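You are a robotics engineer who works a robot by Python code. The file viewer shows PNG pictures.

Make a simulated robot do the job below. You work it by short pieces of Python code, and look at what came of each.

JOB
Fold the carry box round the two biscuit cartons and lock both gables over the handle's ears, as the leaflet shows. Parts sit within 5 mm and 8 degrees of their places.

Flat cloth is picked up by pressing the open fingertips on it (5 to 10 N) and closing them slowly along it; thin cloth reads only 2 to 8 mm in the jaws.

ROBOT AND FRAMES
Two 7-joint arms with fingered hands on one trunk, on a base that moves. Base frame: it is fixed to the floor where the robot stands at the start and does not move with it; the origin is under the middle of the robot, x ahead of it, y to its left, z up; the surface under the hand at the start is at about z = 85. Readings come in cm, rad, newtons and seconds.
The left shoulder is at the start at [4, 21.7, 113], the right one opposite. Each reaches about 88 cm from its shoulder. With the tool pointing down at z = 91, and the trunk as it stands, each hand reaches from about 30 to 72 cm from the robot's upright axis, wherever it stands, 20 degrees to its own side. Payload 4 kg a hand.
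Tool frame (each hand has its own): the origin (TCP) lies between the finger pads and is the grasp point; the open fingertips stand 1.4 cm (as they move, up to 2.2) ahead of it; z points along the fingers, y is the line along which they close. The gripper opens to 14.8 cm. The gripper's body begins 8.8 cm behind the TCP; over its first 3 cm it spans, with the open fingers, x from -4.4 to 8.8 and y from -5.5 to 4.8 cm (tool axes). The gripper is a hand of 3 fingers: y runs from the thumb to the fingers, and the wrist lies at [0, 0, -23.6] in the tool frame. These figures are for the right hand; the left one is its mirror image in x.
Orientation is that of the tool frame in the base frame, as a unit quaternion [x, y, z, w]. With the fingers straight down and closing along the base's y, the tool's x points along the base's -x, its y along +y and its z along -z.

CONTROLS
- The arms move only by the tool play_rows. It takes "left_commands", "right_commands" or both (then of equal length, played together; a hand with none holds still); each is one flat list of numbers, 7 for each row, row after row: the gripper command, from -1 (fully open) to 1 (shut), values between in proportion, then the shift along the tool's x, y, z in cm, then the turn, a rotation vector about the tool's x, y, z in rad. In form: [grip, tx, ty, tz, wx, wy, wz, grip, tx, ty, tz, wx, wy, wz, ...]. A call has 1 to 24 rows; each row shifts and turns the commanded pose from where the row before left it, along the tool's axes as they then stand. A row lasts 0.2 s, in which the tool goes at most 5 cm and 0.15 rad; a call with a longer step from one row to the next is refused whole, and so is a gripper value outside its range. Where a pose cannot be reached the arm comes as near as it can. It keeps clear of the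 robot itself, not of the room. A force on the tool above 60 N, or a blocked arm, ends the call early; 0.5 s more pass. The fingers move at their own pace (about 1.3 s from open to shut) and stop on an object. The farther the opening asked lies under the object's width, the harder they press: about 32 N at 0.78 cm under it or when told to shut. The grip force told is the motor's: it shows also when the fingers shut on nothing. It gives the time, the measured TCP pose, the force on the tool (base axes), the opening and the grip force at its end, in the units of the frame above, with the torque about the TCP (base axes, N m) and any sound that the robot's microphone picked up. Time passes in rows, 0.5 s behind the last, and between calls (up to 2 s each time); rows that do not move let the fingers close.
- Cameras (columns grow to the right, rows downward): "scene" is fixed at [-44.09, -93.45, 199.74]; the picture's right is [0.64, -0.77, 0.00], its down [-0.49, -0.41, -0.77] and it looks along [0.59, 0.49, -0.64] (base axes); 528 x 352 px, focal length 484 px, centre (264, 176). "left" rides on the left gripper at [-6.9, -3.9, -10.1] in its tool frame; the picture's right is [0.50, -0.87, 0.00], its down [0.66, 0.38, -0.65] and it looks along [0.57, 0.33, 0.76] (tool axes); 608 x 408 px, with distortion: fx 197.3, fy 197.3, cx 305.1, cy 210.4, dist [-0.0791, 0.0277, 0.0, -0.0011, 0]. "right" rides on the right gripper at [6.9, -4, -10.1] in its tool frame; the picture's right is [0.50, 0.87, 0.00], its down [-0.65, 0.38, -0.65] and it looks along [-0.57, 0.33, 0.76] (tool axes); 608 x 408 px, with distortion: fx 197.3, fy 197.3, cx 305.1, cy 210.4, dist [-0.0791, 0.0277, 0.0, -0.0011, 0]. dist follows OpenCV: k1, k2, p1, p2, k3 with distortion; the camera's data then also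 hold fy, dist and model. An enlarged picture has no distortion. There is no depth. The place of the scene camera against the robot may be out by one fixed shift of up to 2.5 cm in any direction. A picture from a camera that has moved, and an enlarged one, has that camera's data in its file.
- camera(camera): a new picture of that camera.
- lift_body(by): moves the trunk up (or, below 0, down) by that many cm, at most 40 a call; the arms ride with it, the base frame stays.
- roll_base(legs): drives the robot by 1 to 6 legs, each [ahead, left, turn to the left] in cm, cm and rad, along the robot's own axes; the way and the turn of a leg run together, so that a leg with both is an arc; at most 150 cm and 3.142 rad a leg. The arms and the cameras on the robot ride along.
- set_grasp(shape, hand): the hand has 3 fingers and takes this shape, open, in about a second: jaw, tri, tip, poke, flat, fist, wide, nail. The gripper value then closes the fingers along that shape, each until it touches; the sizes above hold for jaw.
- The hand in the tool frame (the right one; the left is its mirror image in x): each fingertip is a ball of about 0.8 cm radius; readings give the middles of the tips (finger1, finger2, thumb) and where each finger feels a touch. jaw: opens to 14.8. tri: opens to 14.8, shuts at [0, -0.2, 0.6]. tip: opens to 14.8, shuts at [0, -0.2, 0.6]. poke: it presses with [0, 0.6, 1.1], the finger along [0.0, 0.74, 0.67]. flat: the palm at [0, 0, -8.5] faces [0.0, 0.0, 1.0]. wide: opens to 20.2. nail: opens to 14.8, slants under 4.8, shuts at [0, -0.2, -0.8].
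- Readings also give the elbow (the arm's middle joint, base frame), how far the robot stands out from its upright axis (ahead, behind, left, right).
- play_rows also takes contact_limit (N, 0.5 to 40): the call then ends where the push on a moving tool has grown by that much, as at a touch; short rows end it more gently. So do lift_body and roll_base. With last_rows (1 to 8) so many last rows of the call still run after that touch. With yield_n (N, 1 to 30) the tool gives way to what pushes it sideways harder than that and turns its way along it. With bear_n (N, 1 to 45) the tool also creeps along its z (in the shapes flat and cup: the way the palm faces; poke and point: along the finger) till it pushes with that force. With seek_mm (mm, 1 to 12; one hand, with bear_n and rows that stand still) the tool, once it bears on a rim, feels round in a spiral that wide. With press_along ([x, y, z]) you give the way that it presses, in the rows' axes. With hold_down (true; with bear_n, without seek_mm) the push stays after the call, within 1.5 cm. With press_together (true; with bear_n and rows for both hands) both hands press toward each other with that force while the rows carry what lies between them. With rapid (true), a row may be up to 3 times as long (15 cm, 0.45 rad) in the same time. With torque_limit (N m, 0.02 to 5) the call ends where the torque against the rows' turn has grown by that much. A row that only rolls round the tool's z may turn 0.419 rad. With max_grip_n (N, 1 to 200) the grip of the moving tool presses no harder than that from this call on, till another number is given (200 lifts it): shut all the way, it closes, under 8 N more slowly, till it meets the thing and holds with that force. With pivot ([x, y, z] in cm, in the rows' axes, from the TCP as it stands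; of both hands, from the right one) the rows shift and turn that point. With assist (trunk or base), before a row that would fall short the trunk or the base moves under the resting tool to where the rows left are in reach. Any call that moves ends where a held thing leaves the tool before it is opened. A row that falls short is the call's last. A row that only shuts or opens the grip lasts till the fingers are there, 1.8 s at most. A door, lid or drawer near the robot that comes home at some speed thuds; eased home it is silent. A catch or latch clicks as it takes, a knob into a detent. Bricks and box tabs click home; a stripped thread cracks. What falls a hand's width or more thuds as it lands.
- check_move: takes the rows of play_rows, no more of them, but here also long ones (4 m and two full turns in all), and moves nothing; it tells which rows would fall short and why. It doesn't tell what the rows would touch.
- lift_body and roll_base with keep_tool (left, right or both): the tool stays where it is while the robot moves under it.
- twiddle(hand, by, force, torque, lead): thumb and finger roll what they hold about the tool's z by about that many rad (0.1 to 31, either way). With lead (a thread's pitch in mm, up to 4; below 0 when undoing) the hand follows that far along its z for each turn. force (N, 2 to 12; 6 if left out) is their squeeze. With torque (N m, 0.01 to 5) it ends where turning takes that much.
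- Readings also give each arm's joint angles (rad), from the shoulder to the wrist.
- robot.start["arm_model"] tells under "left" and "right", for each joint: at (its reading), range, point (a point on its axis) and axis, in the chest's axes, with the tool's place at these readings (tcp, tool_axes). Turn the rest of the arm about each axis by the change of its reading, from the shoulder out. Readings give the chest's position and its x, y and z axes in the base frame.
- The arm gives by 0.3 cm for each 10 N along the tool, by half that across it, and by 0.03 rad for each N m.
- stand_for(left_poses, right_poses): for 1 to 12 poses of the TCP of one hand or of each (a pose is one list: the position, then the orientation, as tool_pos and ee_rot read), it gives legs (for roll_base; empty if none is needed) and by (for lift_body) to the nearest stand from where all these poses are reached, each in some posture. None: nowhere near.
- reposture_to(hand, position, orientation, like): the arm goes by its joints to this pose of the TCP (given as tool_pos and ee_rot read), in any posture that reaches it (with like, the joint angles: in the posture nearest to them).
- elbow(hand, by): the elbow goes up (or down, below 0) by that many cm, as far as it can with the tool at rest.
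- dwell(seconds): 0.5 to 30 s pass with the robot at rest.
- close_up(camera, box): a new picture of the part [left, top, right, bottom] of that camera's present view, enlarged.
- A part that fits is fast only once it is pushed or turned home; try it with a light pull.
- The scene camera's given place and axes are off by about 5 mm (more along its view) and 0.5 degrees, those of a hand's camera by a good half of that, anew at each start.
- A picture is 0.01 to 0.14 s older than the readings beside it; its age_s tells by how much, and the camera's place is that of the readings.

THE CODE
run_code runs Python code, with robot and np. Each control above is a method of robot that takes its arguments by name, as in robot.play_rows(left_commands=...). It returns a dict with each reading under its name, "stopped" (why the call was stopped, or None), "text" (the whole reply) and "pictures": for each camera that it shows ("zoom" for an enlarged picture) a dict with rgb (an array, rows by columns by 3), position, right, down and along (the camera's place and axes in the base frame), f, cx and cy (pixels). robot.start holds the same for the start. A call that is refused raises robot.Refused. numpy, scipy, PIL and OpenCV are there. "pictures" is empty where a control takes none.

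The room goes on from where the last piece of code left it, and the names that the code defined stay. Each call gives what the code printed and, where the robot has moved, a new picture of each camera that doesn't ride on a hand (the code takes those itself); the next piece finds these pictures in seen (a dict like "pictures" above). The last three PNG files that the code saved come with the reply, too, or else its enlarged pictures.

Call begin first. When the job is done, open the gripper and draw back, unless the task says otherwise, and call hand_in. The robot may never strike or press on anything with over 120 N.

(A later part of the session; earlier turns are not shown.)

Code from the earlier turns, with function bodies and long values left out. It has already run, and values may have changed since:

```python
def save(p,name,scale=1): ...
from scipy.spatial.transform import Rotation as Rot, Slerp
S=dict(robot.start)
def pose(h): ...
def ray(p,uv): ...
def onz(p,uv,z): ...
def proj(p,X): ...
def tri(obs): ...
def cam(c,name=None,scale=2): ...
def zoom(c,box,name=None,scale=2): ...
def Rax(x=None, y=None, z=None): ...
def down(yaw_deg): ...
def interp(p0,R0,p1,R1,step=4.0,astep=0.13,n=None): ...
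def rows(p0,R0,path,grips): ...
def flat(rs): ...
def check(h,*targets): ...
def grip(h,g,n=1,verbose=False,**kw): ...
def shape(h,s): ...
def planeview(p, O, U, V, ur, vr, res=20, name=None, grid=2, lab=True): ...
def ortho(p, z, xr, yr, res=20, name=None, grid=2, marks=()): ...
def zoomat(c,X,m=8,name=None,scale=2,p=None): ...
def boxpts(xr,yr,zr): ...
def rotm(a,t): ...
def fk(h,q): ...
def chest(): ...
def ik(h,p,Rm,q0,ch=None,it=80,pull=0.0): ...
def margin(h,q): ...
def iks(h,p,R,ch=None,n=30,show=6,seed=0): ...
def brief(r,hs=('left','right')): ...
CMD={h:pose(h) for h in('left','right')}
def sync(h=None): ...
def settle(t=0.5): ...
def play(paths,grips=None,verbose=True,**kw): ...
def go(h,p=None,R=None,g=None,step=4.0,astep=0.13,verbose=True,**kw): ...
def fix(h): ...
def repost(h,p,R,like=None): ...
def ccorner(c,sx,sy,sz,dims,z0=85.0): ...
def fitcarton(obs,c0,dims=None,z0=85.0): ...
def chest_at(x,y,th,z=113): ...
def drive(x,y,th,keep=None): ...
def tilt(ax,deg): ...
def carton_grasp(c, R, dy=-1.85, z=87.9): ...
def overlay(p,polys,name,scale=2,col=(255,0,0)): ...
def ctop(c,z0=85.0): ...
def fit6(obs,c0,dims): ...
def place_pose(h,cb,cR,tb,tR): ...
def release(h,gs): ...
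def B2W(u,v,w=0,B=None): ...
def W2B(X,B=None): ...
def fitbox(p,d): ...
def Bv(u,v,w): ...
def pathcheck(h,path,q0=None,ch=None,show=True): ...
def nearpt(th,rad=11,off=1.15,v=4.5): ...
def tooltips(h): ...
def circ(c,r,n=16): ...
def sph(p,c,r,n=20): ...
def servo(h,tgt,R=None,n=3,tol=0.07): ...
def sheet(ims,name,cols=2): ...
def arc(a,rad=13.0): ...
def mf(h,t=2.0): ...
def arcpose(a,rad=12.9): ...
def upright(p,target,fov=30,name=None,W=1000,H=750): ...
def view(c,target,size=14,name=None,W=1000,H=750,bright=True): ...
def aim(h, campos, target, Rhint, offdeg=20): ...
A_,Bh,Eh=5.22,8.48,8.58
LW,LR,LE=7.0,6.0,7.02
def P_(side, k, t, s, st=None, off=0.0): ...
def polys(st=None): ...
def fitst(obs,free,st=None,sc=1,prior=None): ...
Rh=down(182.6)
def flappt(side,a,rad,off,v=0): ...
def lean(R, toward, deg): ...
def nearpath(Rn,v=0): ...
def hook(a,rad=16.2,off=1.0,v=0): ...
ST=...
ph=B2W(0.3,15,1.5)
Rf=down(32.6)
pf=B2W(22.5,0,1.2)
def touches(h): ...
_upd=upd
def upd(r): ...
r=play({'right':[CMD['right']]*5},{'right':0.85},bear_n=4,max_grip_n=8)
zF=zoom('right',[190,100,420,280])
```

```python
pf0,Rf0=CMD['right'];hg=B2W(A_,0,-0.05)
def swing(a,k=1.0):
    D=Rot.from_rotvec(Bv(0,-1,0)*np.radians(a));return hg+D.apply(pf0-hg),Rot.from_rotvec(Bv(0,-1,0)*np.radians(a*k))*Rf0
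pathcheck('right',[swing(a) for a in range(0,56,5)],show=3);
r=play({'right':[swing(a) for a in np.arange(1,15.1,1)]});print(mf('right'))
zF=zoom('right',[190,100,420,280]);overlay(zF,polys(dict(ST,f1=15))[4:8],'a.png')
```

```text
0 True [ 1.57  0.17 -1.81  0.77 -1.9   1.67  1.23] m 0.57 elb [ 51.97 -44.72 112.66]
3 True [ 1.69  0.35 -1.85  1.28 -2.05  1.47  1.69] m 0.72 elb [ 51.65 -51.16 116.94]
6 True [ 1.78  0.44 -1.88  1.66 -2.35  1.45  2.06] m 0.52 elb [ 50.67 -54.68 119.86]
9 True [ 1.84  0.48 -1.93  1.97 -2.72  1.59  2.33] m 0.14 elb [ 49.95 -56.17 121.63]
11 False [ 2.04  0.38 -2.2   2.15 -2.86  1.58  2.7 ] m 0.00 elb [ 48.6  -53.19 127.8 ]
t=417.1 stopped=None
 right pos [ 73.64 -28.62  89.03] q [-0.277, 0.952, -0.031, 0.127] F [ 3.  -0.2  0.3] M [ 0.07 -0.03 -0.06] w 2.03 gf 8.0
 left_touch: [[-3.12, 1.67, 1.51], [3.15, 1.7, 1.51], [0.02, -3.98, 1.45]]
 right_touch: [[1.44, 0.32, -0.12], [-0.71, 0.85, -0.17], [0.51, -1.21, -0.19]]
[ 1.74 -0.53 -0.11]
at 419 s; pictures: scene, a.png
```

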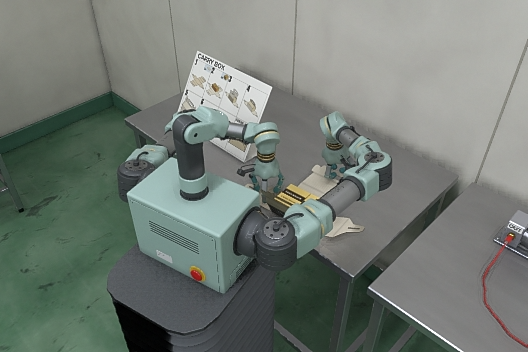

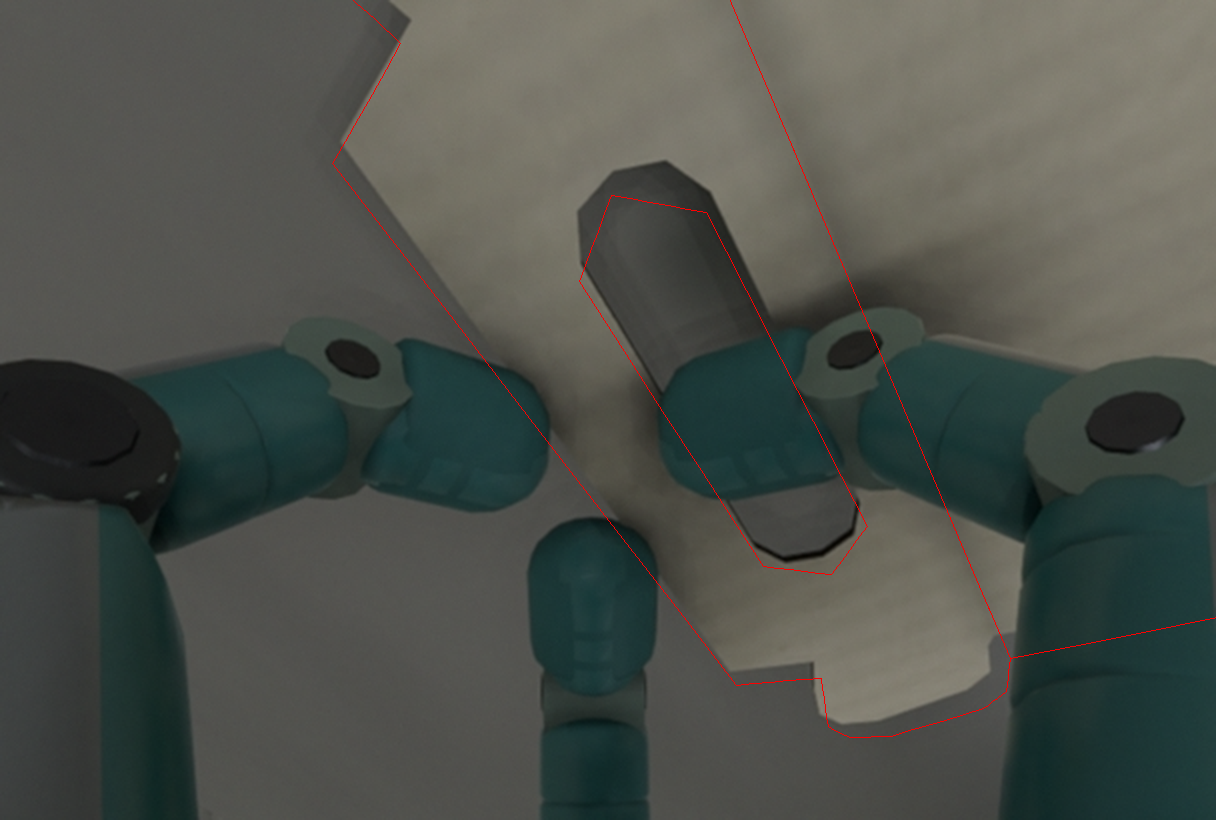

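```python
def swing2(a):
    p,_=swing(a);_,R=swing(min(a,15+(a-15)*0.8));return p+0.05*Bv(np.cos(np.radians(a)),0,np.sin(np.radians(a))),R
r=play({'right':[swing2(a) for a in np.arange(16.5,33.1,1.5)]});print(mf('right'))
if not r['bad']: r=play({'right':[swing2(a) for a in np.arange(34.5,51.1,1.5)]});print(mf('right'),S['right_joint angles'])
pr=cam('right');overlay(pr,polys(dict(ST,f1=51))[4:8],'r.png')
pl=cam('left');overlay(pl,polys(dict(ST,f1=51))[:8],'l.png')
```

```text
t=422.2 stopped=None
 right pos [ 71.63 -28.63  94.12] q [-0.273, 0.928, -0.061, 0.247] F [ 1.2 -1.7 -1.2] M [ 0.1  -0.04 -0.08] w 1.97 gf 7.5
 left_touch: [[-3.06, 1.82, 1.51], [3.12, 1.72, 1.52], [0.05, -3.92, 1.42]]
 right_touch: [[1.35, 0.31, -0.12], [-0.74, 0.81, -0.19], [0.52, -1.11, -0.15]]
[ 1.64 -0.49  0.22]
t=427.0 stopped=None
 right pos [ 67.97 -29.01  98.26] q [-0.261, 0.89, -0.089, 0.364] F [ 0.8  1.3 -0.4] M [ 0.02 -0.06 -0.03] w 2.02 gf 7.9
 left_touch: [[-3.15, 1.65, 1.51], [3.26, 1.7, 1.51], None]
 right_touch: [[1.35, 0.39, -0.11], [-0.73, 0.79, -0.18], [0.5, -1.16, -0.16]]
[ 0.83  0.81 -0.55] [1.824, 0.508, -1.838, 2.026, -2.735, 1.705, 2.258]
at 429 s; pictures: scene, r.png, l.png
```

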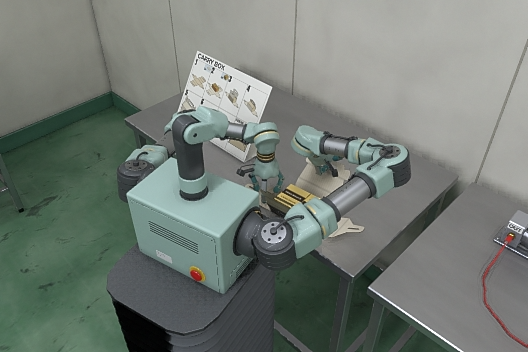

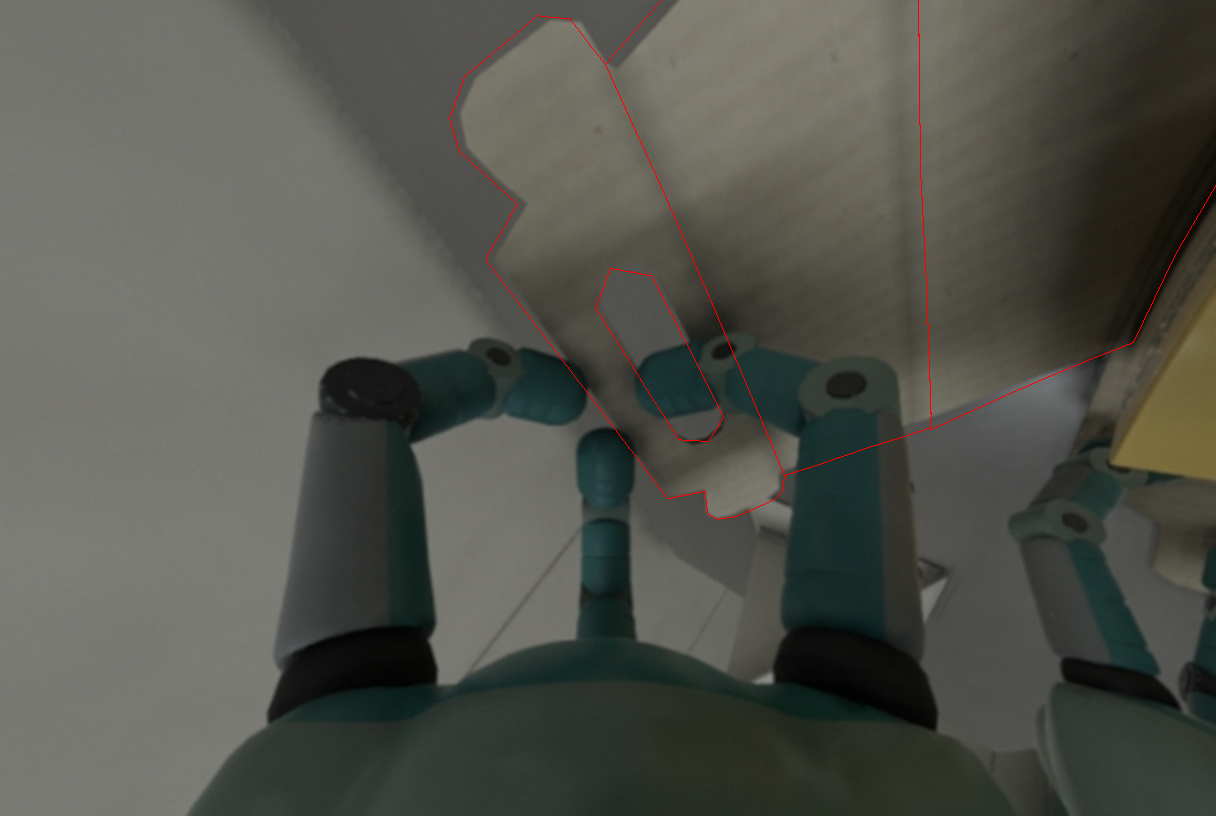

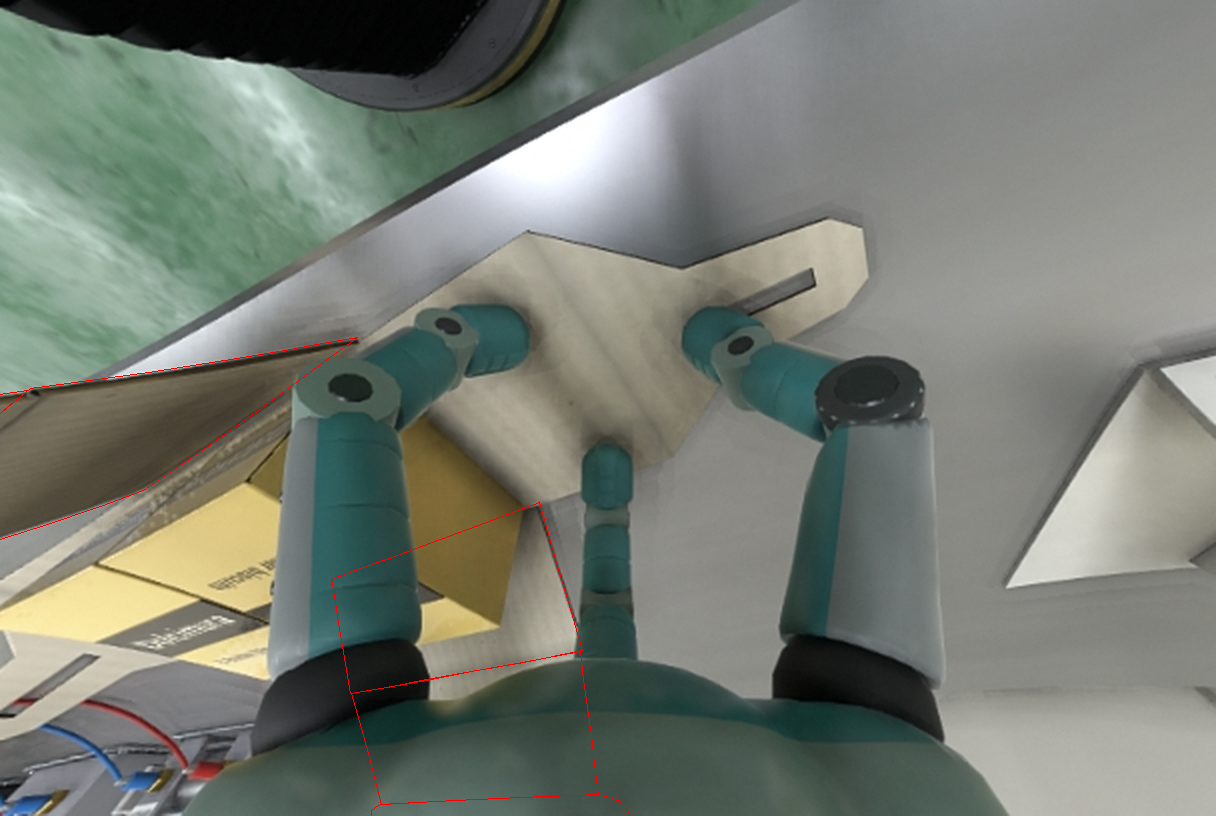

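```python
r=play({'right':[swing2(a) for a in np.arange(49,38.9,-2)]});print(mf('right',1))
r=grip('right',0.62,verbose=True)
a=np.radians(39)
r=go('right',CMD['right'][0]+3*Bv(-np.sin(a),0,np.cos(a)),step=0.5)
Rk=lean(down(92.6),Bv(-1,0,0),8)
r=go('right',B2W(16,0,20),down(40),g=0.4,step=2)
r=go('right',B2W(17,0,18),Rk,step=2);settle();print(S['right_fingertips'],S['right_joint angles'])
pr=cam('right');overlay(pr,polys(dict(ST,f1=32))[4:8],'r.png')
```

```text
t=430.9 stopped=None
 right pos [ 70.57 -28.85  95.76] q [-0.267, 0.917, -0.068, 0.288] F [ 2.  -2.3  1.5] M [-0.01 -0.03  0.01] w 1.99 gf 8.7
 left_touch: [[-3.11, 1.74, 1.57], [3.07, 1.61, 1.48], None]
 right_touch: [[1.41, 0.4, -0.12], [-0.7, 0.84, -0.21], [0.55, -1.12, -0.18]]
[ 1.51 -1.27  0.92]
t=433.8 stopped=None
 right pos [ 70.57 -28.84  95.61] q [-0.267, 0.917, -0.068, 0.288] F [-0.8  0.5 -0.5] M [0.02 0.   0.04] w 2.75 gf 0.2
 left_touch: [[-3.12, 1.65, 1.53], [3.23, 1.72, 1.5], None]
[[1.98, 1.09, -0.87], [-1.92, 1.13, -0.78], [-0.02, -2.22, -0.72]]
t=435.5 stopped=None
 right pos [ 68.68 -28.87  98.08] q [-0.267, 0.917, -0.068, 0.288] F [-0.2 -0.1 -0.1] M [-0.02  0.04  0.02] w 2.75 gf 0.0
 left_touch: [[-3.19, 1.69, 1.51], [3.1, 1.7, 1.52], [0.13, -3.87, 1.51]]
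t=437.2 stopped=None
 right pos [ 67.77 -28.97 104.99] q [-0.341, 0.94, 0.0, -0.001] F [-0.9  0.5 -0.7] M [-0.02  0.   -0.01] w 4.66 gf 0.1
 left_touch: [[-3.1, 1.64, 1.54], [3.05, 1.75, 1.53], None]
t=439.9 stopped=None
 right pos [ 68.56 -28.81 102.94] q [0.72, -0.69, -0.05, 0.05] F [ 0.   1.1 -0.6] M [ 0.01 -0.04 -0.02] w 4.66 gf 0.0
 left_touch: [[-3.26, 1.62, 1.54], [3.1, 1.73, 1.51], None]
[[2.63, 1.48, -0.78], [-2.58, 1.56, -0.78], [-0.04, -3.01, -0.81]] [1.923, 0.222, -1.915, 0.93, -1.738, 2.058, 0.072]
at 440 s; pictures: scene, r.png
```

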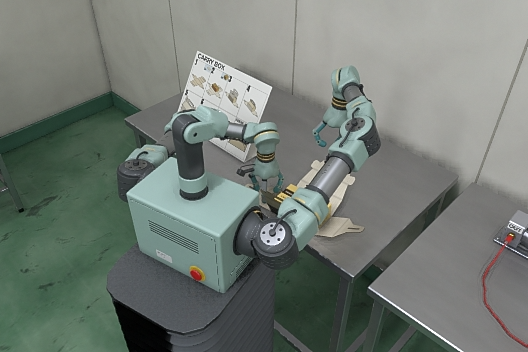

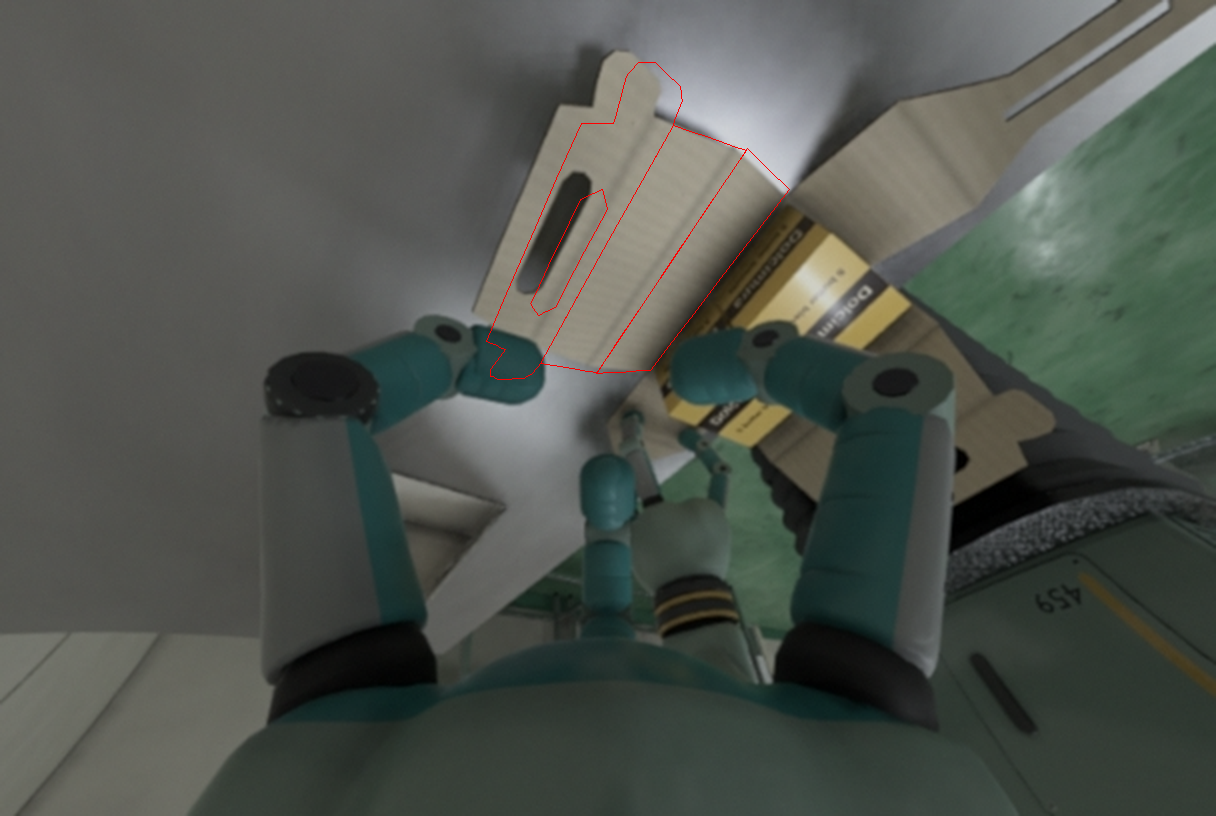

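```python
ST.update(f1=30)
ST=fitst([(pr,('f',3,-5.45,4.53),(558,105)),(pr,('f',3,5.45,4.53),(472,311)),(pr,('f',3,-6.03,3.1),(593,105)),(pr,('f',2,-7.2,6),(655,115)),(pr,('f',1,-8.48,7),(744,150)),(pr,('f',1,-8.48,0),(789,190)),(pr,('f',1,8.48,0),(651,370)),(pr,('f',1,8.48,7),(594,372))],['f1','f2','f3'],sc=2)
TK=np.array([-0.02,-3.0,-0.8])
a0=ST['f1']+ST['f2']*0.55
def fhook(a,rad=15.8,off=1.0,R=None): R=R or Rk;return flappt('f',a,rad,off)-R.apply(TK)
print(a0,W2B(P_('f',3,0,4.53)),W2B(flappt('f',a0,17.53,0)))
path=interp(*CMD['right'],fhook(a0,19.8,1.45)+[0,0,5],Rk)+interp(fhook(a0,19.8,1.45)+[0,0,5],Rk,fhook(a0,19.8,1.45),Rk,step=1)
pathcheck('right',path+[(fhook(a),Rk) for a in range(30,100,10)],show=4);
check('right',path[-1])
```

```text
{'f1': 30.82, 'f2': -10.4, 'f3': 0.7} rms 0.89
25.09936360075787 [21.08 -0.    7.26] [21.09  0.    7.34]
0 True [ 1.83  0.16 -1.9   0.75 -1.81  2.07 -0.04] m 0.56 elb [ 50.88 -44.39 122.17]
4 True [ 1.7   0.1  -1.87  0.6  -1.86  2.01 -0.09] m 0.50 elb [ 51.45 -42.32 117.59]
8 True [ 1.76  0.3  -1.85  1.13 -1.8   1.87  0.29] m 0.70 elb [ 51.35 -49.49 119.83]
12 True [ 1.92  0.43 -1.8   1.58 -1.72  1.87  0.6 ] m 0.76 elb [ 49.41 -54.59 124.76]
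13 True [ 1.93  0.46 -1.78  1.7  -1.71  1.85  0.7 ] m 0.78 elb [ 49.02 -55.65 125.17]
every row is in reach
right fingertips at the last pose, as now bent (base frame): [[71.3, -31.4, 92.8], [71.0, -26.2, 92.7], [75.6, -28.6, 92.1]]
at 440 s; pictures: scene
```

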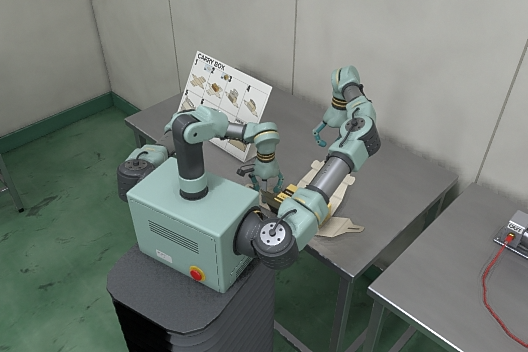

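```python
def fh(s,off): return P_('f',3,0,s,off=-off)-Rk.apply(TK)
r=go('right',fh(6.2,1.25)+[0,0,4],Rk,step=2)
r=go('right',fh(6.2,1.25),Rk,step=1);fix('right')
pr=cam('right');overlay(pr,polys()[4:8],'a.png')
r=go('right',fh(3.0,1.2),Rk,step=0.4,contact_limit=3)
pr=cam('right');overlay(pr,polys()[4:8],'r.png');print(touches('right'))
```

```text
t=442.1 stopped=None
 right pos [ 71.77 -28.87  95.26] q [0.72, -0.69, -0.05, 0.05] F [-0.2 -0.3  0.1] M [-0.03 -0.01 -0.02] w 4.66 gf 0.1
 left_touch: [[-3.15, 1.64, 1.54], [3.12, 1.65, 1.48], None]
t=443.6 stopped=None
 right pos [ 71.85 -28.87  91.32] q [0.72, -0.69, -0.05, 0.05] F [-0.3  0.3  0.2] M [-0.01 -0.01 -0.01] w 4.66 gf 0.1
 left_touch: [[-3.06, 1.71, 1.49], [3.25, 1.59, 1.45], None]
fix right [-0.03  0.2   0.17] -> [ 0.17 -0.17  0.06] 0.006280380002820269
t=447.4 stopped=None
 right pos [ 68.7  -28.81  90.18] q [0.722, -0.689, -0.045, 0.05] F [-0.2  0.1  0. ] M [-0.02 -0.04 -0.04] w 4.66 gf 0.0
 left_touch: [[-3.09, 1.66, 1.43], [3.14, 1.76, 1.53], None]
[]
at 447 s; pictures: scene, a.png, r.png
```

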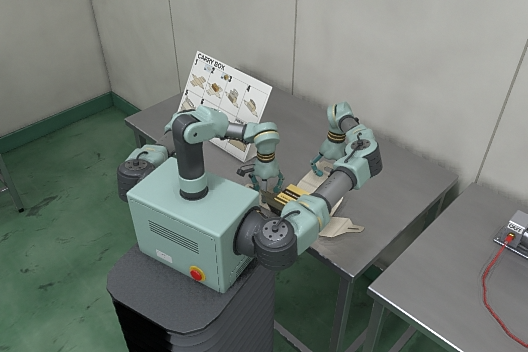

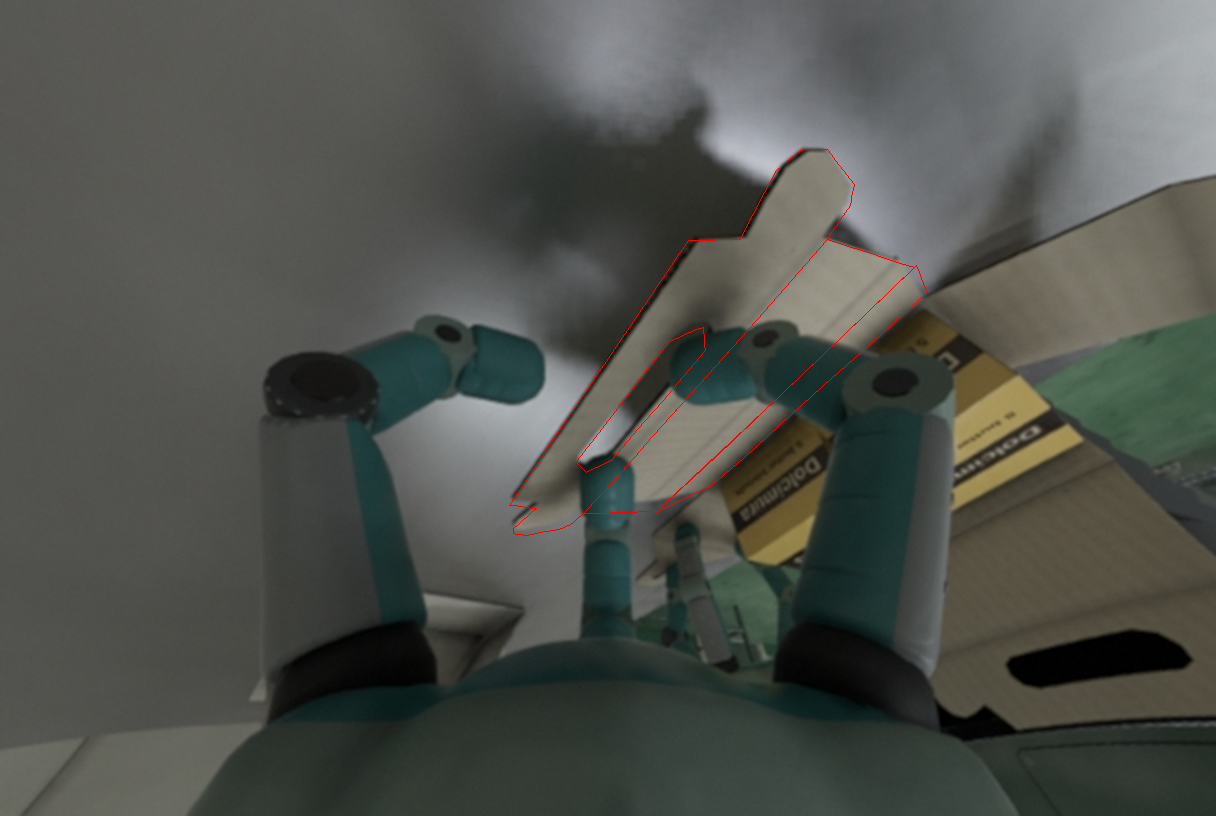

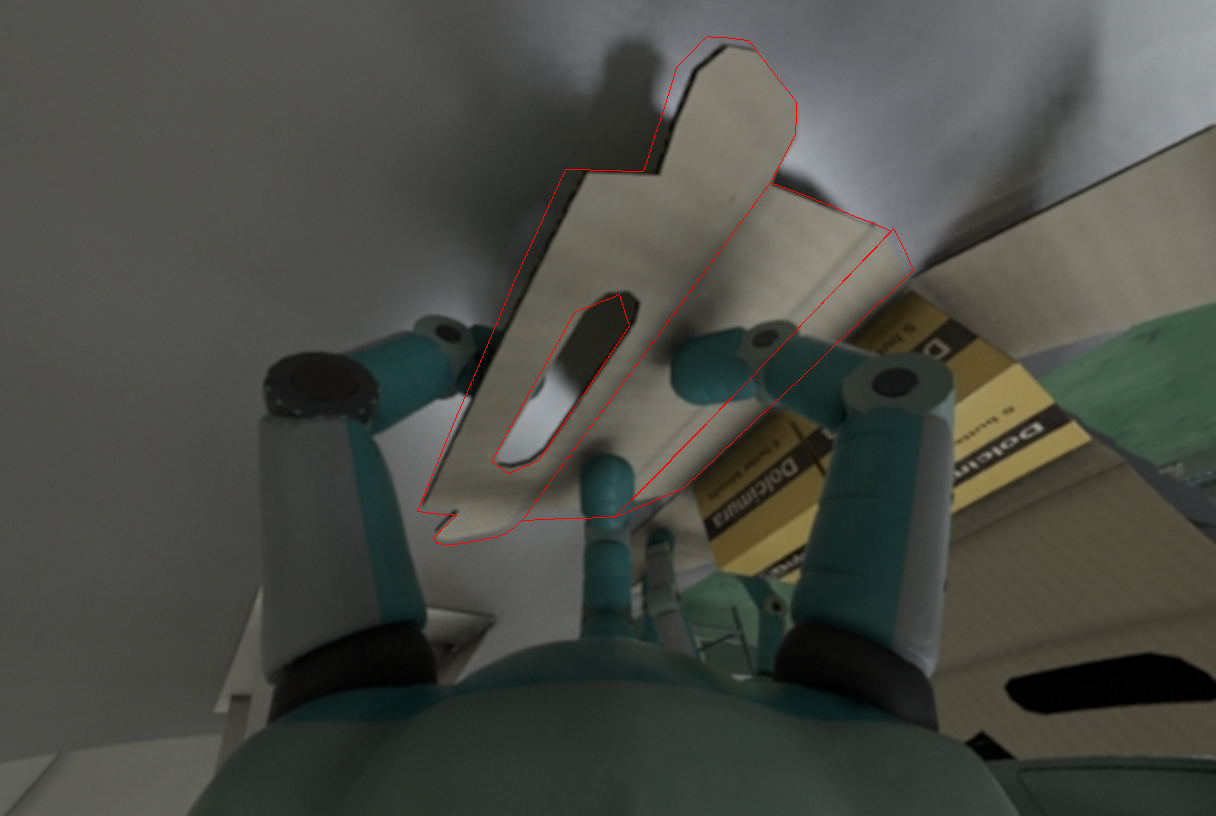

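```python
r=play({'right':[(fhook(a,15.9,1.0),Rk) for a in np.arange(27,86.1,2)]},contact_limit=3);print(mf('right'),touches('right'))
pr=cam('right');overlay(pr,polys(dict(ST,f1=86,f2=-2,f3=2))[4:8],'r.png')
pl=cam('left');overlay(pl,polys(dict(ST,f1=86,f2=-2,f3=2))[:8],'l.png')
```

```text
t=455.3 stopped=None
 right pos [ 56.06 -29.26 100.34] q [0.722, -0.689, -0.046, 0.05] F [ 0.7 -0.4  0.1] M [0.   0.04 0.  ] w 4.23 gf 0.0
 left_touch: [[-3.12, 1.72, 1.39], [3.1, 1.72, 1.63], None]
 right_touch: [None, None, [0.09, -2.39, -0.75]]
[ 0.62 -0.07 -0.43] [None, None, array([ 6.57,  0.08, 15.65])]
at 457 s; pictures: scene, r.png, l.png
```

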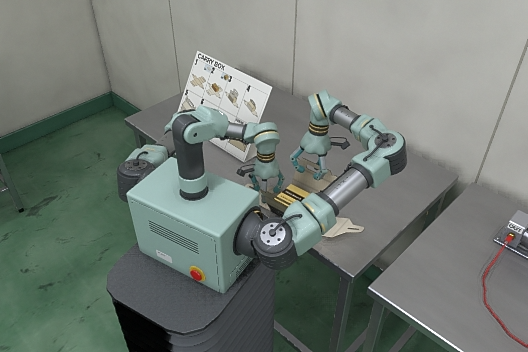

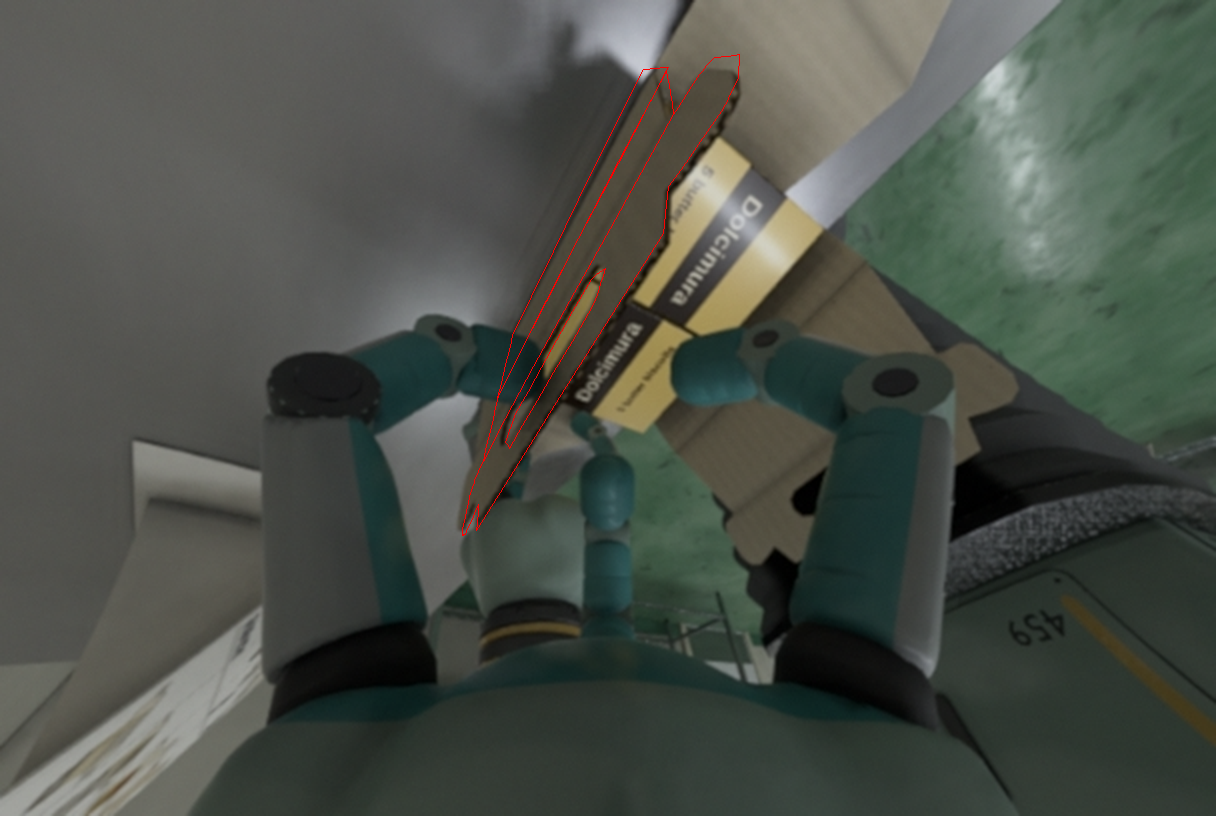

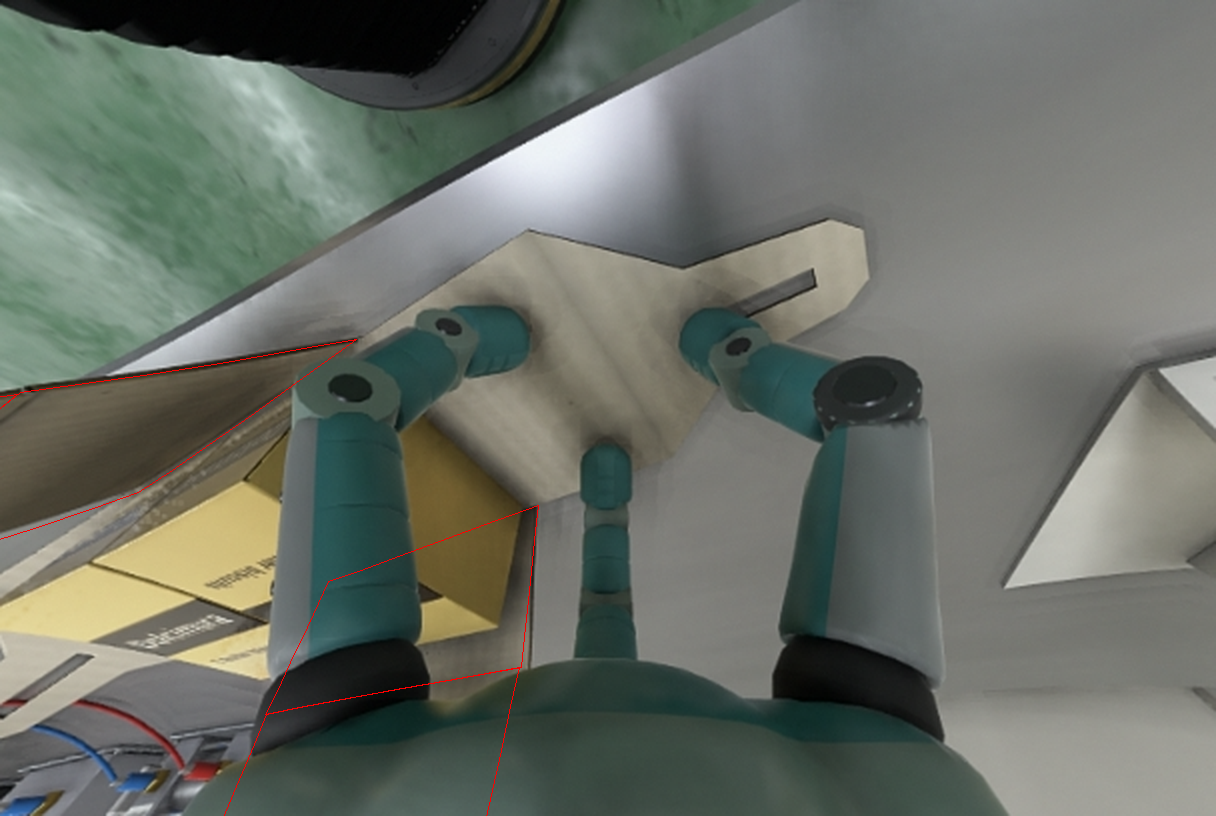

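```python
r=play({'right':[(fhook(a,15.9,1.0),Rk) for a in np.arange(86,95.1,1)]},contact_limit=3);print(mf('right',3),touches('right'))
pl=cam('left');overlay(pl,polys(dict(ST,f1=91,f2=2,f3=2))[:8],'l.png')
r=play({'right':[(fhook(a,15.9,1.0),Rk) for a in np.arange(93,59.9,-2)]});print(mf('right',1),touches('right'))
r=go('right',CMD['right'][0]+Bv(2.3,0,5),step=1)
r=go('right',B2W(5,-14,24),down(75),step=2,g=-1)
sync('left');r=go('left',CMD['left'][0]+[0,0,3],step=1)
r=shape('right','jaw')
r=go('left',B2W(-1,22,16),down(200),g=-1);settle()
ql=view('left',B2W(0,3,8),17,'a.png')
qr=view('right',B2W(0,-2,8),19,'b.png')
```

```text
t=460.0 stopped=None
 right pos [ 53.24 -29.43 100.46] q [0.723, -0.688, -0.046, 0.05] F [ 0.9 -0.4 -0.1] M [-0.01 -0.01  0.04] w 4.26 gf 0.0
 left_touch: [[-3.11, 1.68, 1.49], [3.2, 1.58, 1.44], None]
 right_touch: [None, None, [-0.01, -2.19, -0.7]]
[ 0.38  0.18 -0.19] []
t=467.1 stopped=None
 right pos [ 62.25 -28.94  98.  ] q [0.722, -0.688, -0.046, 0.05] F [0.4 0.3 0.5] M [0.   0.02 0.02] w 4.29 gf 0.0
 left_touch: [[-3.16, 1.7, 1.43], [3.09, 1.69, 1.46], None]
[ 0.2  -0.37 -0.13] []
t=470.1 stopped=None
 right pos [ 64.55 -28.83 103.03] q [0.723, -0.688, -0.045, 0.051] F [ 0.8 -0.1  0.4] M [ 0.   -0.01  0.01] w 4.29 gf 0.0
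 left_touch: [[-3.22, 1.55, 1.49], [3.04, 1.7, 1.54], None]
t=473.4 stopped=None
 right pos [ 57.08 -43.24 109.18] q [-0.61, 0.792, -0.001, 0.0] F [ 0.3 -0.1  0.1] M [0. 0. 0.] w 14.72 gf 0.0
 left_touch: [[-3.16, 1.72, 1.52], [3.12, 1.58, 1.49], None]
t=474.5 stopped=None
 left pos [ 51.39 -14.3   89.26] q [1.0, 0.024, -0.002, -0.001] F [-0.2 -0.2  0.2] M [ 0.01 -0.03 -0.01] w 5.70 gf 0.0
t=476.9 stopped=None
 left pos [ 49.79  -7.42 100.65] q [0.985, 0.173, -0.001, -0.001] F [-0.5 -0.1 -0.2] M [ 0.02 -0.04  0.03] w 14.61 gf 0.0
at 477 s; pictures: scene, l.png, a.png, b.png
```

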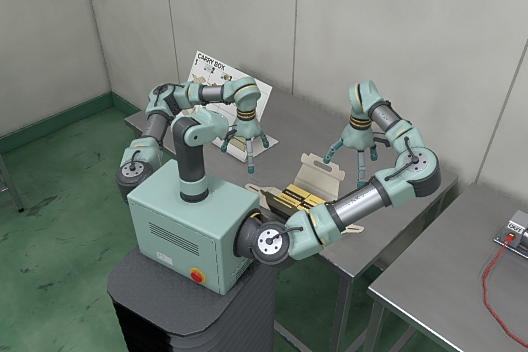

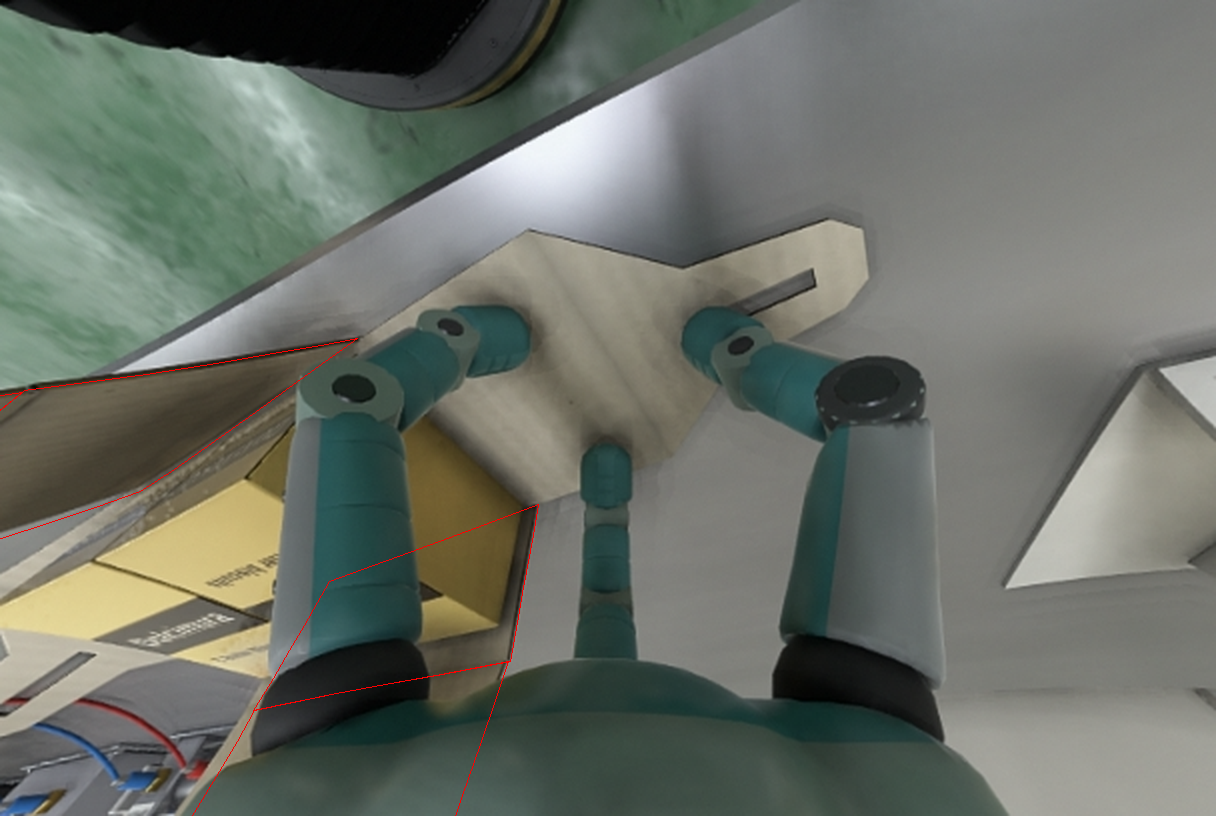

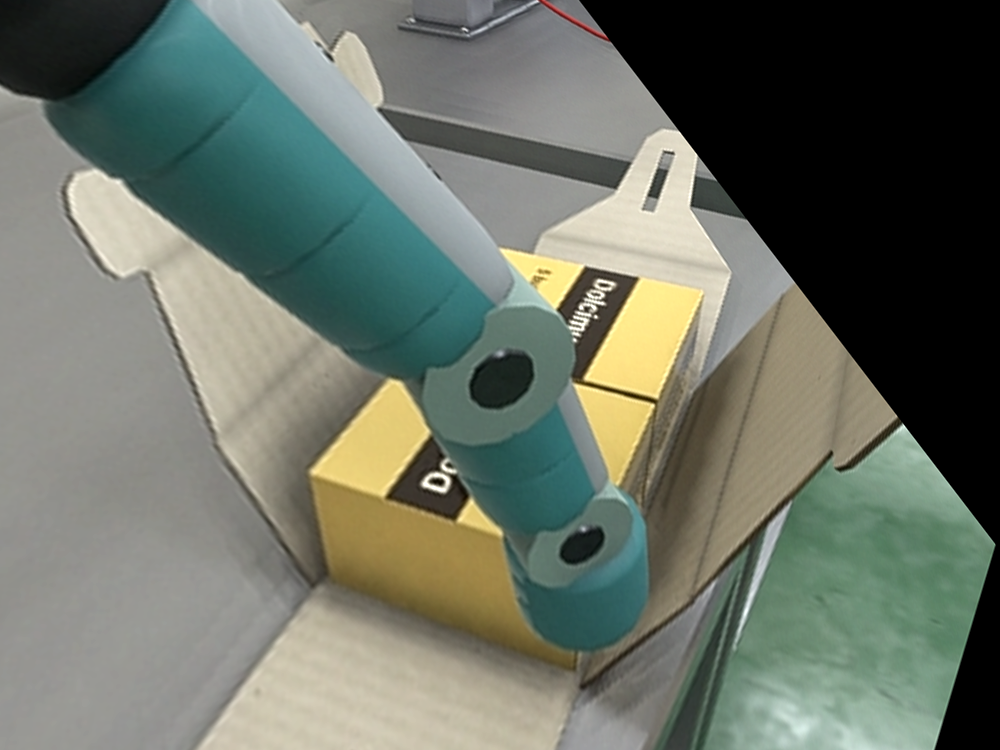

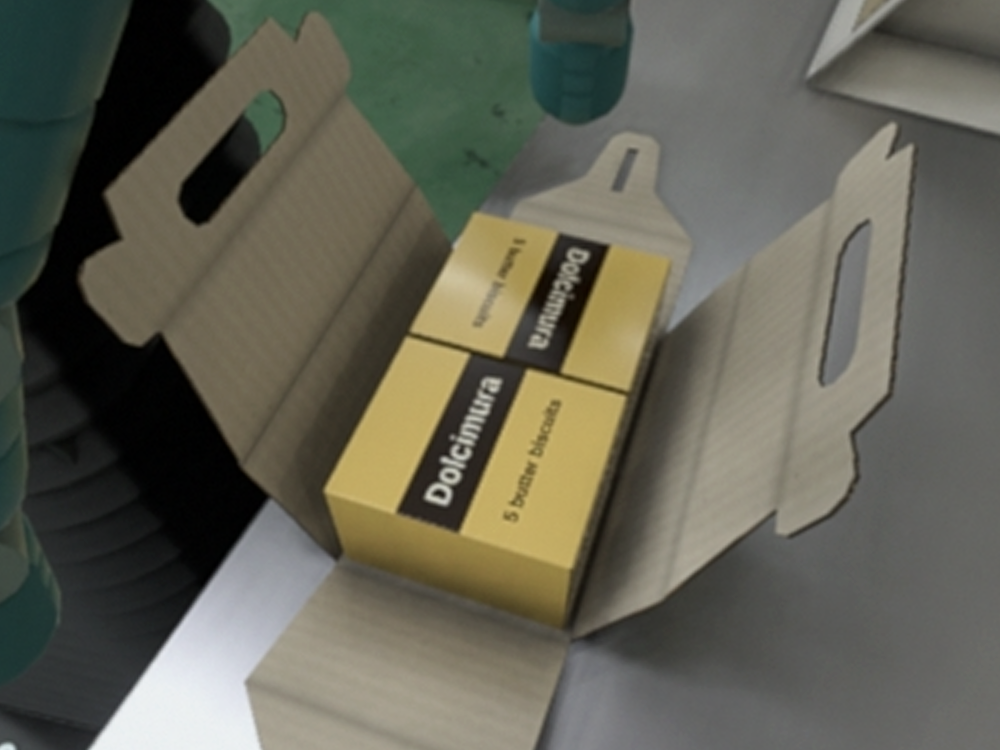

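```python
ST.update(f1=65,f2=-3,f3=0)
ob=[(qr,('n',1,-8.48,0),(336,558)),(qr,('n',1,-8.48,7),(241,466)),(qr,('n',2,-7.2,6),(162,333)),(qr,('n',3,-5.45,4.53),(105,193)),(qr,('n',3,5.45,4.53),(269,18)),(qr,('n',2,7.2,6),(348,95)),(qr,('n',1,8.48,7),(416,184)),
(qr,('f',1,-8.48,0),(571,638)),(qr,('f',1,-8.48,7),(664,599)),(qr,('f',2,-7.2,6),(776,512)),(qr,('f',3,-5.45,4.53),(892,393)),(qr,('f',3,5.45,4.53),(914,143)),(qr,('f',1,8.48,7),(750,258)),(qr,('l',1,5.2,LE),(692,243)),(qr,('r',1,-5.2,LE),(246,684))]
ST=fitst(ob,['x','y','th','n1','n2','n3','f1','f2','f3','r1']);BOX=np.array([ST['x'],ST['y'],ST['th']])
print([W2B(onz(qr,uv,90.9)) for uv in [(325,488),(571,570),(473,212),(669,259),(408,336),(627,394)]])
Rp=lean(down(2.6),Bv(0,1,0),15)
pp=B2W(0,-3.5,5.75+2.2)
r=go('right',pp+[0,0,14],Rp,g=0.4)
r=go('right',pp+[0,0,1.0],Rp,step=1.5,contact_limit=2)
if not r['bad']: r=go('right',pp+[0,0,-1.5],Rp,step=0.2,contact_limit=2)
r=play({'right':[CMD['right']]*6},bear_n=5,hold_down=True);print(touches('right'))
r=shape('left','nail');r=grip('left',0.37,verbose=True)
Rh=down(180+np.degrees(BOX[2]));pt=B2W(0,22.85,1.0)
r=go('left',pt+[0,0,6],Rh);r=go('left',pt,Rh,step=1.5);servo('left',pt,Rh)
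zF=zoom('left',[200,110,410,270]);overlay(zF,polys()[8:11],'a.png')
```

```text
{'x': 51.76, 'y': -29.13, 'th': np.float64(1.31), 'n1': 65.87, 'n2': 2.47, 'n3': -2.38, 'f1': 66.5, 'f2': 1.27, 'f3': 1.0, 'r1': 26.25} rms 3.02
[array([-4.93, -8.  ,  5.75]), array([ 4.72, -8.14,  5.75]), array([-5.02,  8.2 ,  5.75]), array([4.6 , 8.17, 5.75]), array([-4.91, -0.07,  5.75]), array([4.68, 0.01, 5.75])]
t=480.8 stopped=None
 right pos [ 51.65 -32.59 107.05] q [-0.024, 0.991, 0.128, 0.004] F [ 0.2  0.7 -0.5] M [-0.02 -0.02  0.01] w 4.59 gf 0.0
t=486.5 stopped=None
 right pos [ 51.43 -32.62  93.83] q [-0.024, 0.991, 0.128, 0.003] F [ 0.2  0.5 -0.1] M [-0.01 -0.01  0.  ] w 4.59 gf 0.0
t=488.3 stopped=stopped in row 6 (right hand): the force on the tool changed by as much as was asked; the commanded pose now lies on the row's line, as far along as the tool got
 right pos [ 51.61 -32.48  93.32] q [-0.023, 0.992, 0.127, 0.002] F [ 0.3 -1.3  1.1] M [-0.05  0.03 -0.03] w 4.37 gf 0.1
 right_touch: [None, None, [0.41, -3.15, 1.53]]
  ! stopped in row 6 (right hand): the force on the tool changed by as much as was asked; the commanded pose now lies on the row's line, as far along as the tool got
t=489.8 stopped=None
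 right pos [ 51.63 -32.45  93.27] q [-0.023, 0.992, 0.127, 0.003] F [-0.1 -0.5  4. ] M [-0.18  0.03  0.02] w 4.42 gf 0.1
 right_touch: [None, None, [0.29, -3.22, 1.53]]
[None, None, array([-0.41, -6.05,  5.83])]
t=493.1 stopped=None
 left pos [ 49.77  -7.39 100.64] q [0.985, 0.172, -0.001, -0.001] F [0.4 0.3 0.7] M [-0.03  0.    0.01] w 4.75 gf 0.0
 right_touch: [None, None, [0.3, -3.18, 1.56]]
[[-2.62, 1.48, -0.8], [2.52, 1.57, -0.89], [-0.01, -3.17, -0.7]]
t=494.3 stopped=None
 left pos [51.17 -6.04 91.76] q [1.0, 0.01, -0.004, -0.001] F [0.3 0.5 0.6] M [ 0.    0.04 -0.04] w 4.75 gf 0.1
 right_touch: [None, None, [0.31, -3.15, 1.5]]
t=495.7 stopped=None
 left pos [51.47 -6.21 85.64] q [1.0, 0.01, -0.004, -0.001] F [ 0.5 -0.4  0.4] M [ 0.02  0.   -0.01] w 4.75 gf 0.1
 right_touch: [None, None, [0.25, -3.37, 1.54]]
servo left err [-0.02 -0.03  0.22] 2
at 500 s; pictures: scene, a.png
```

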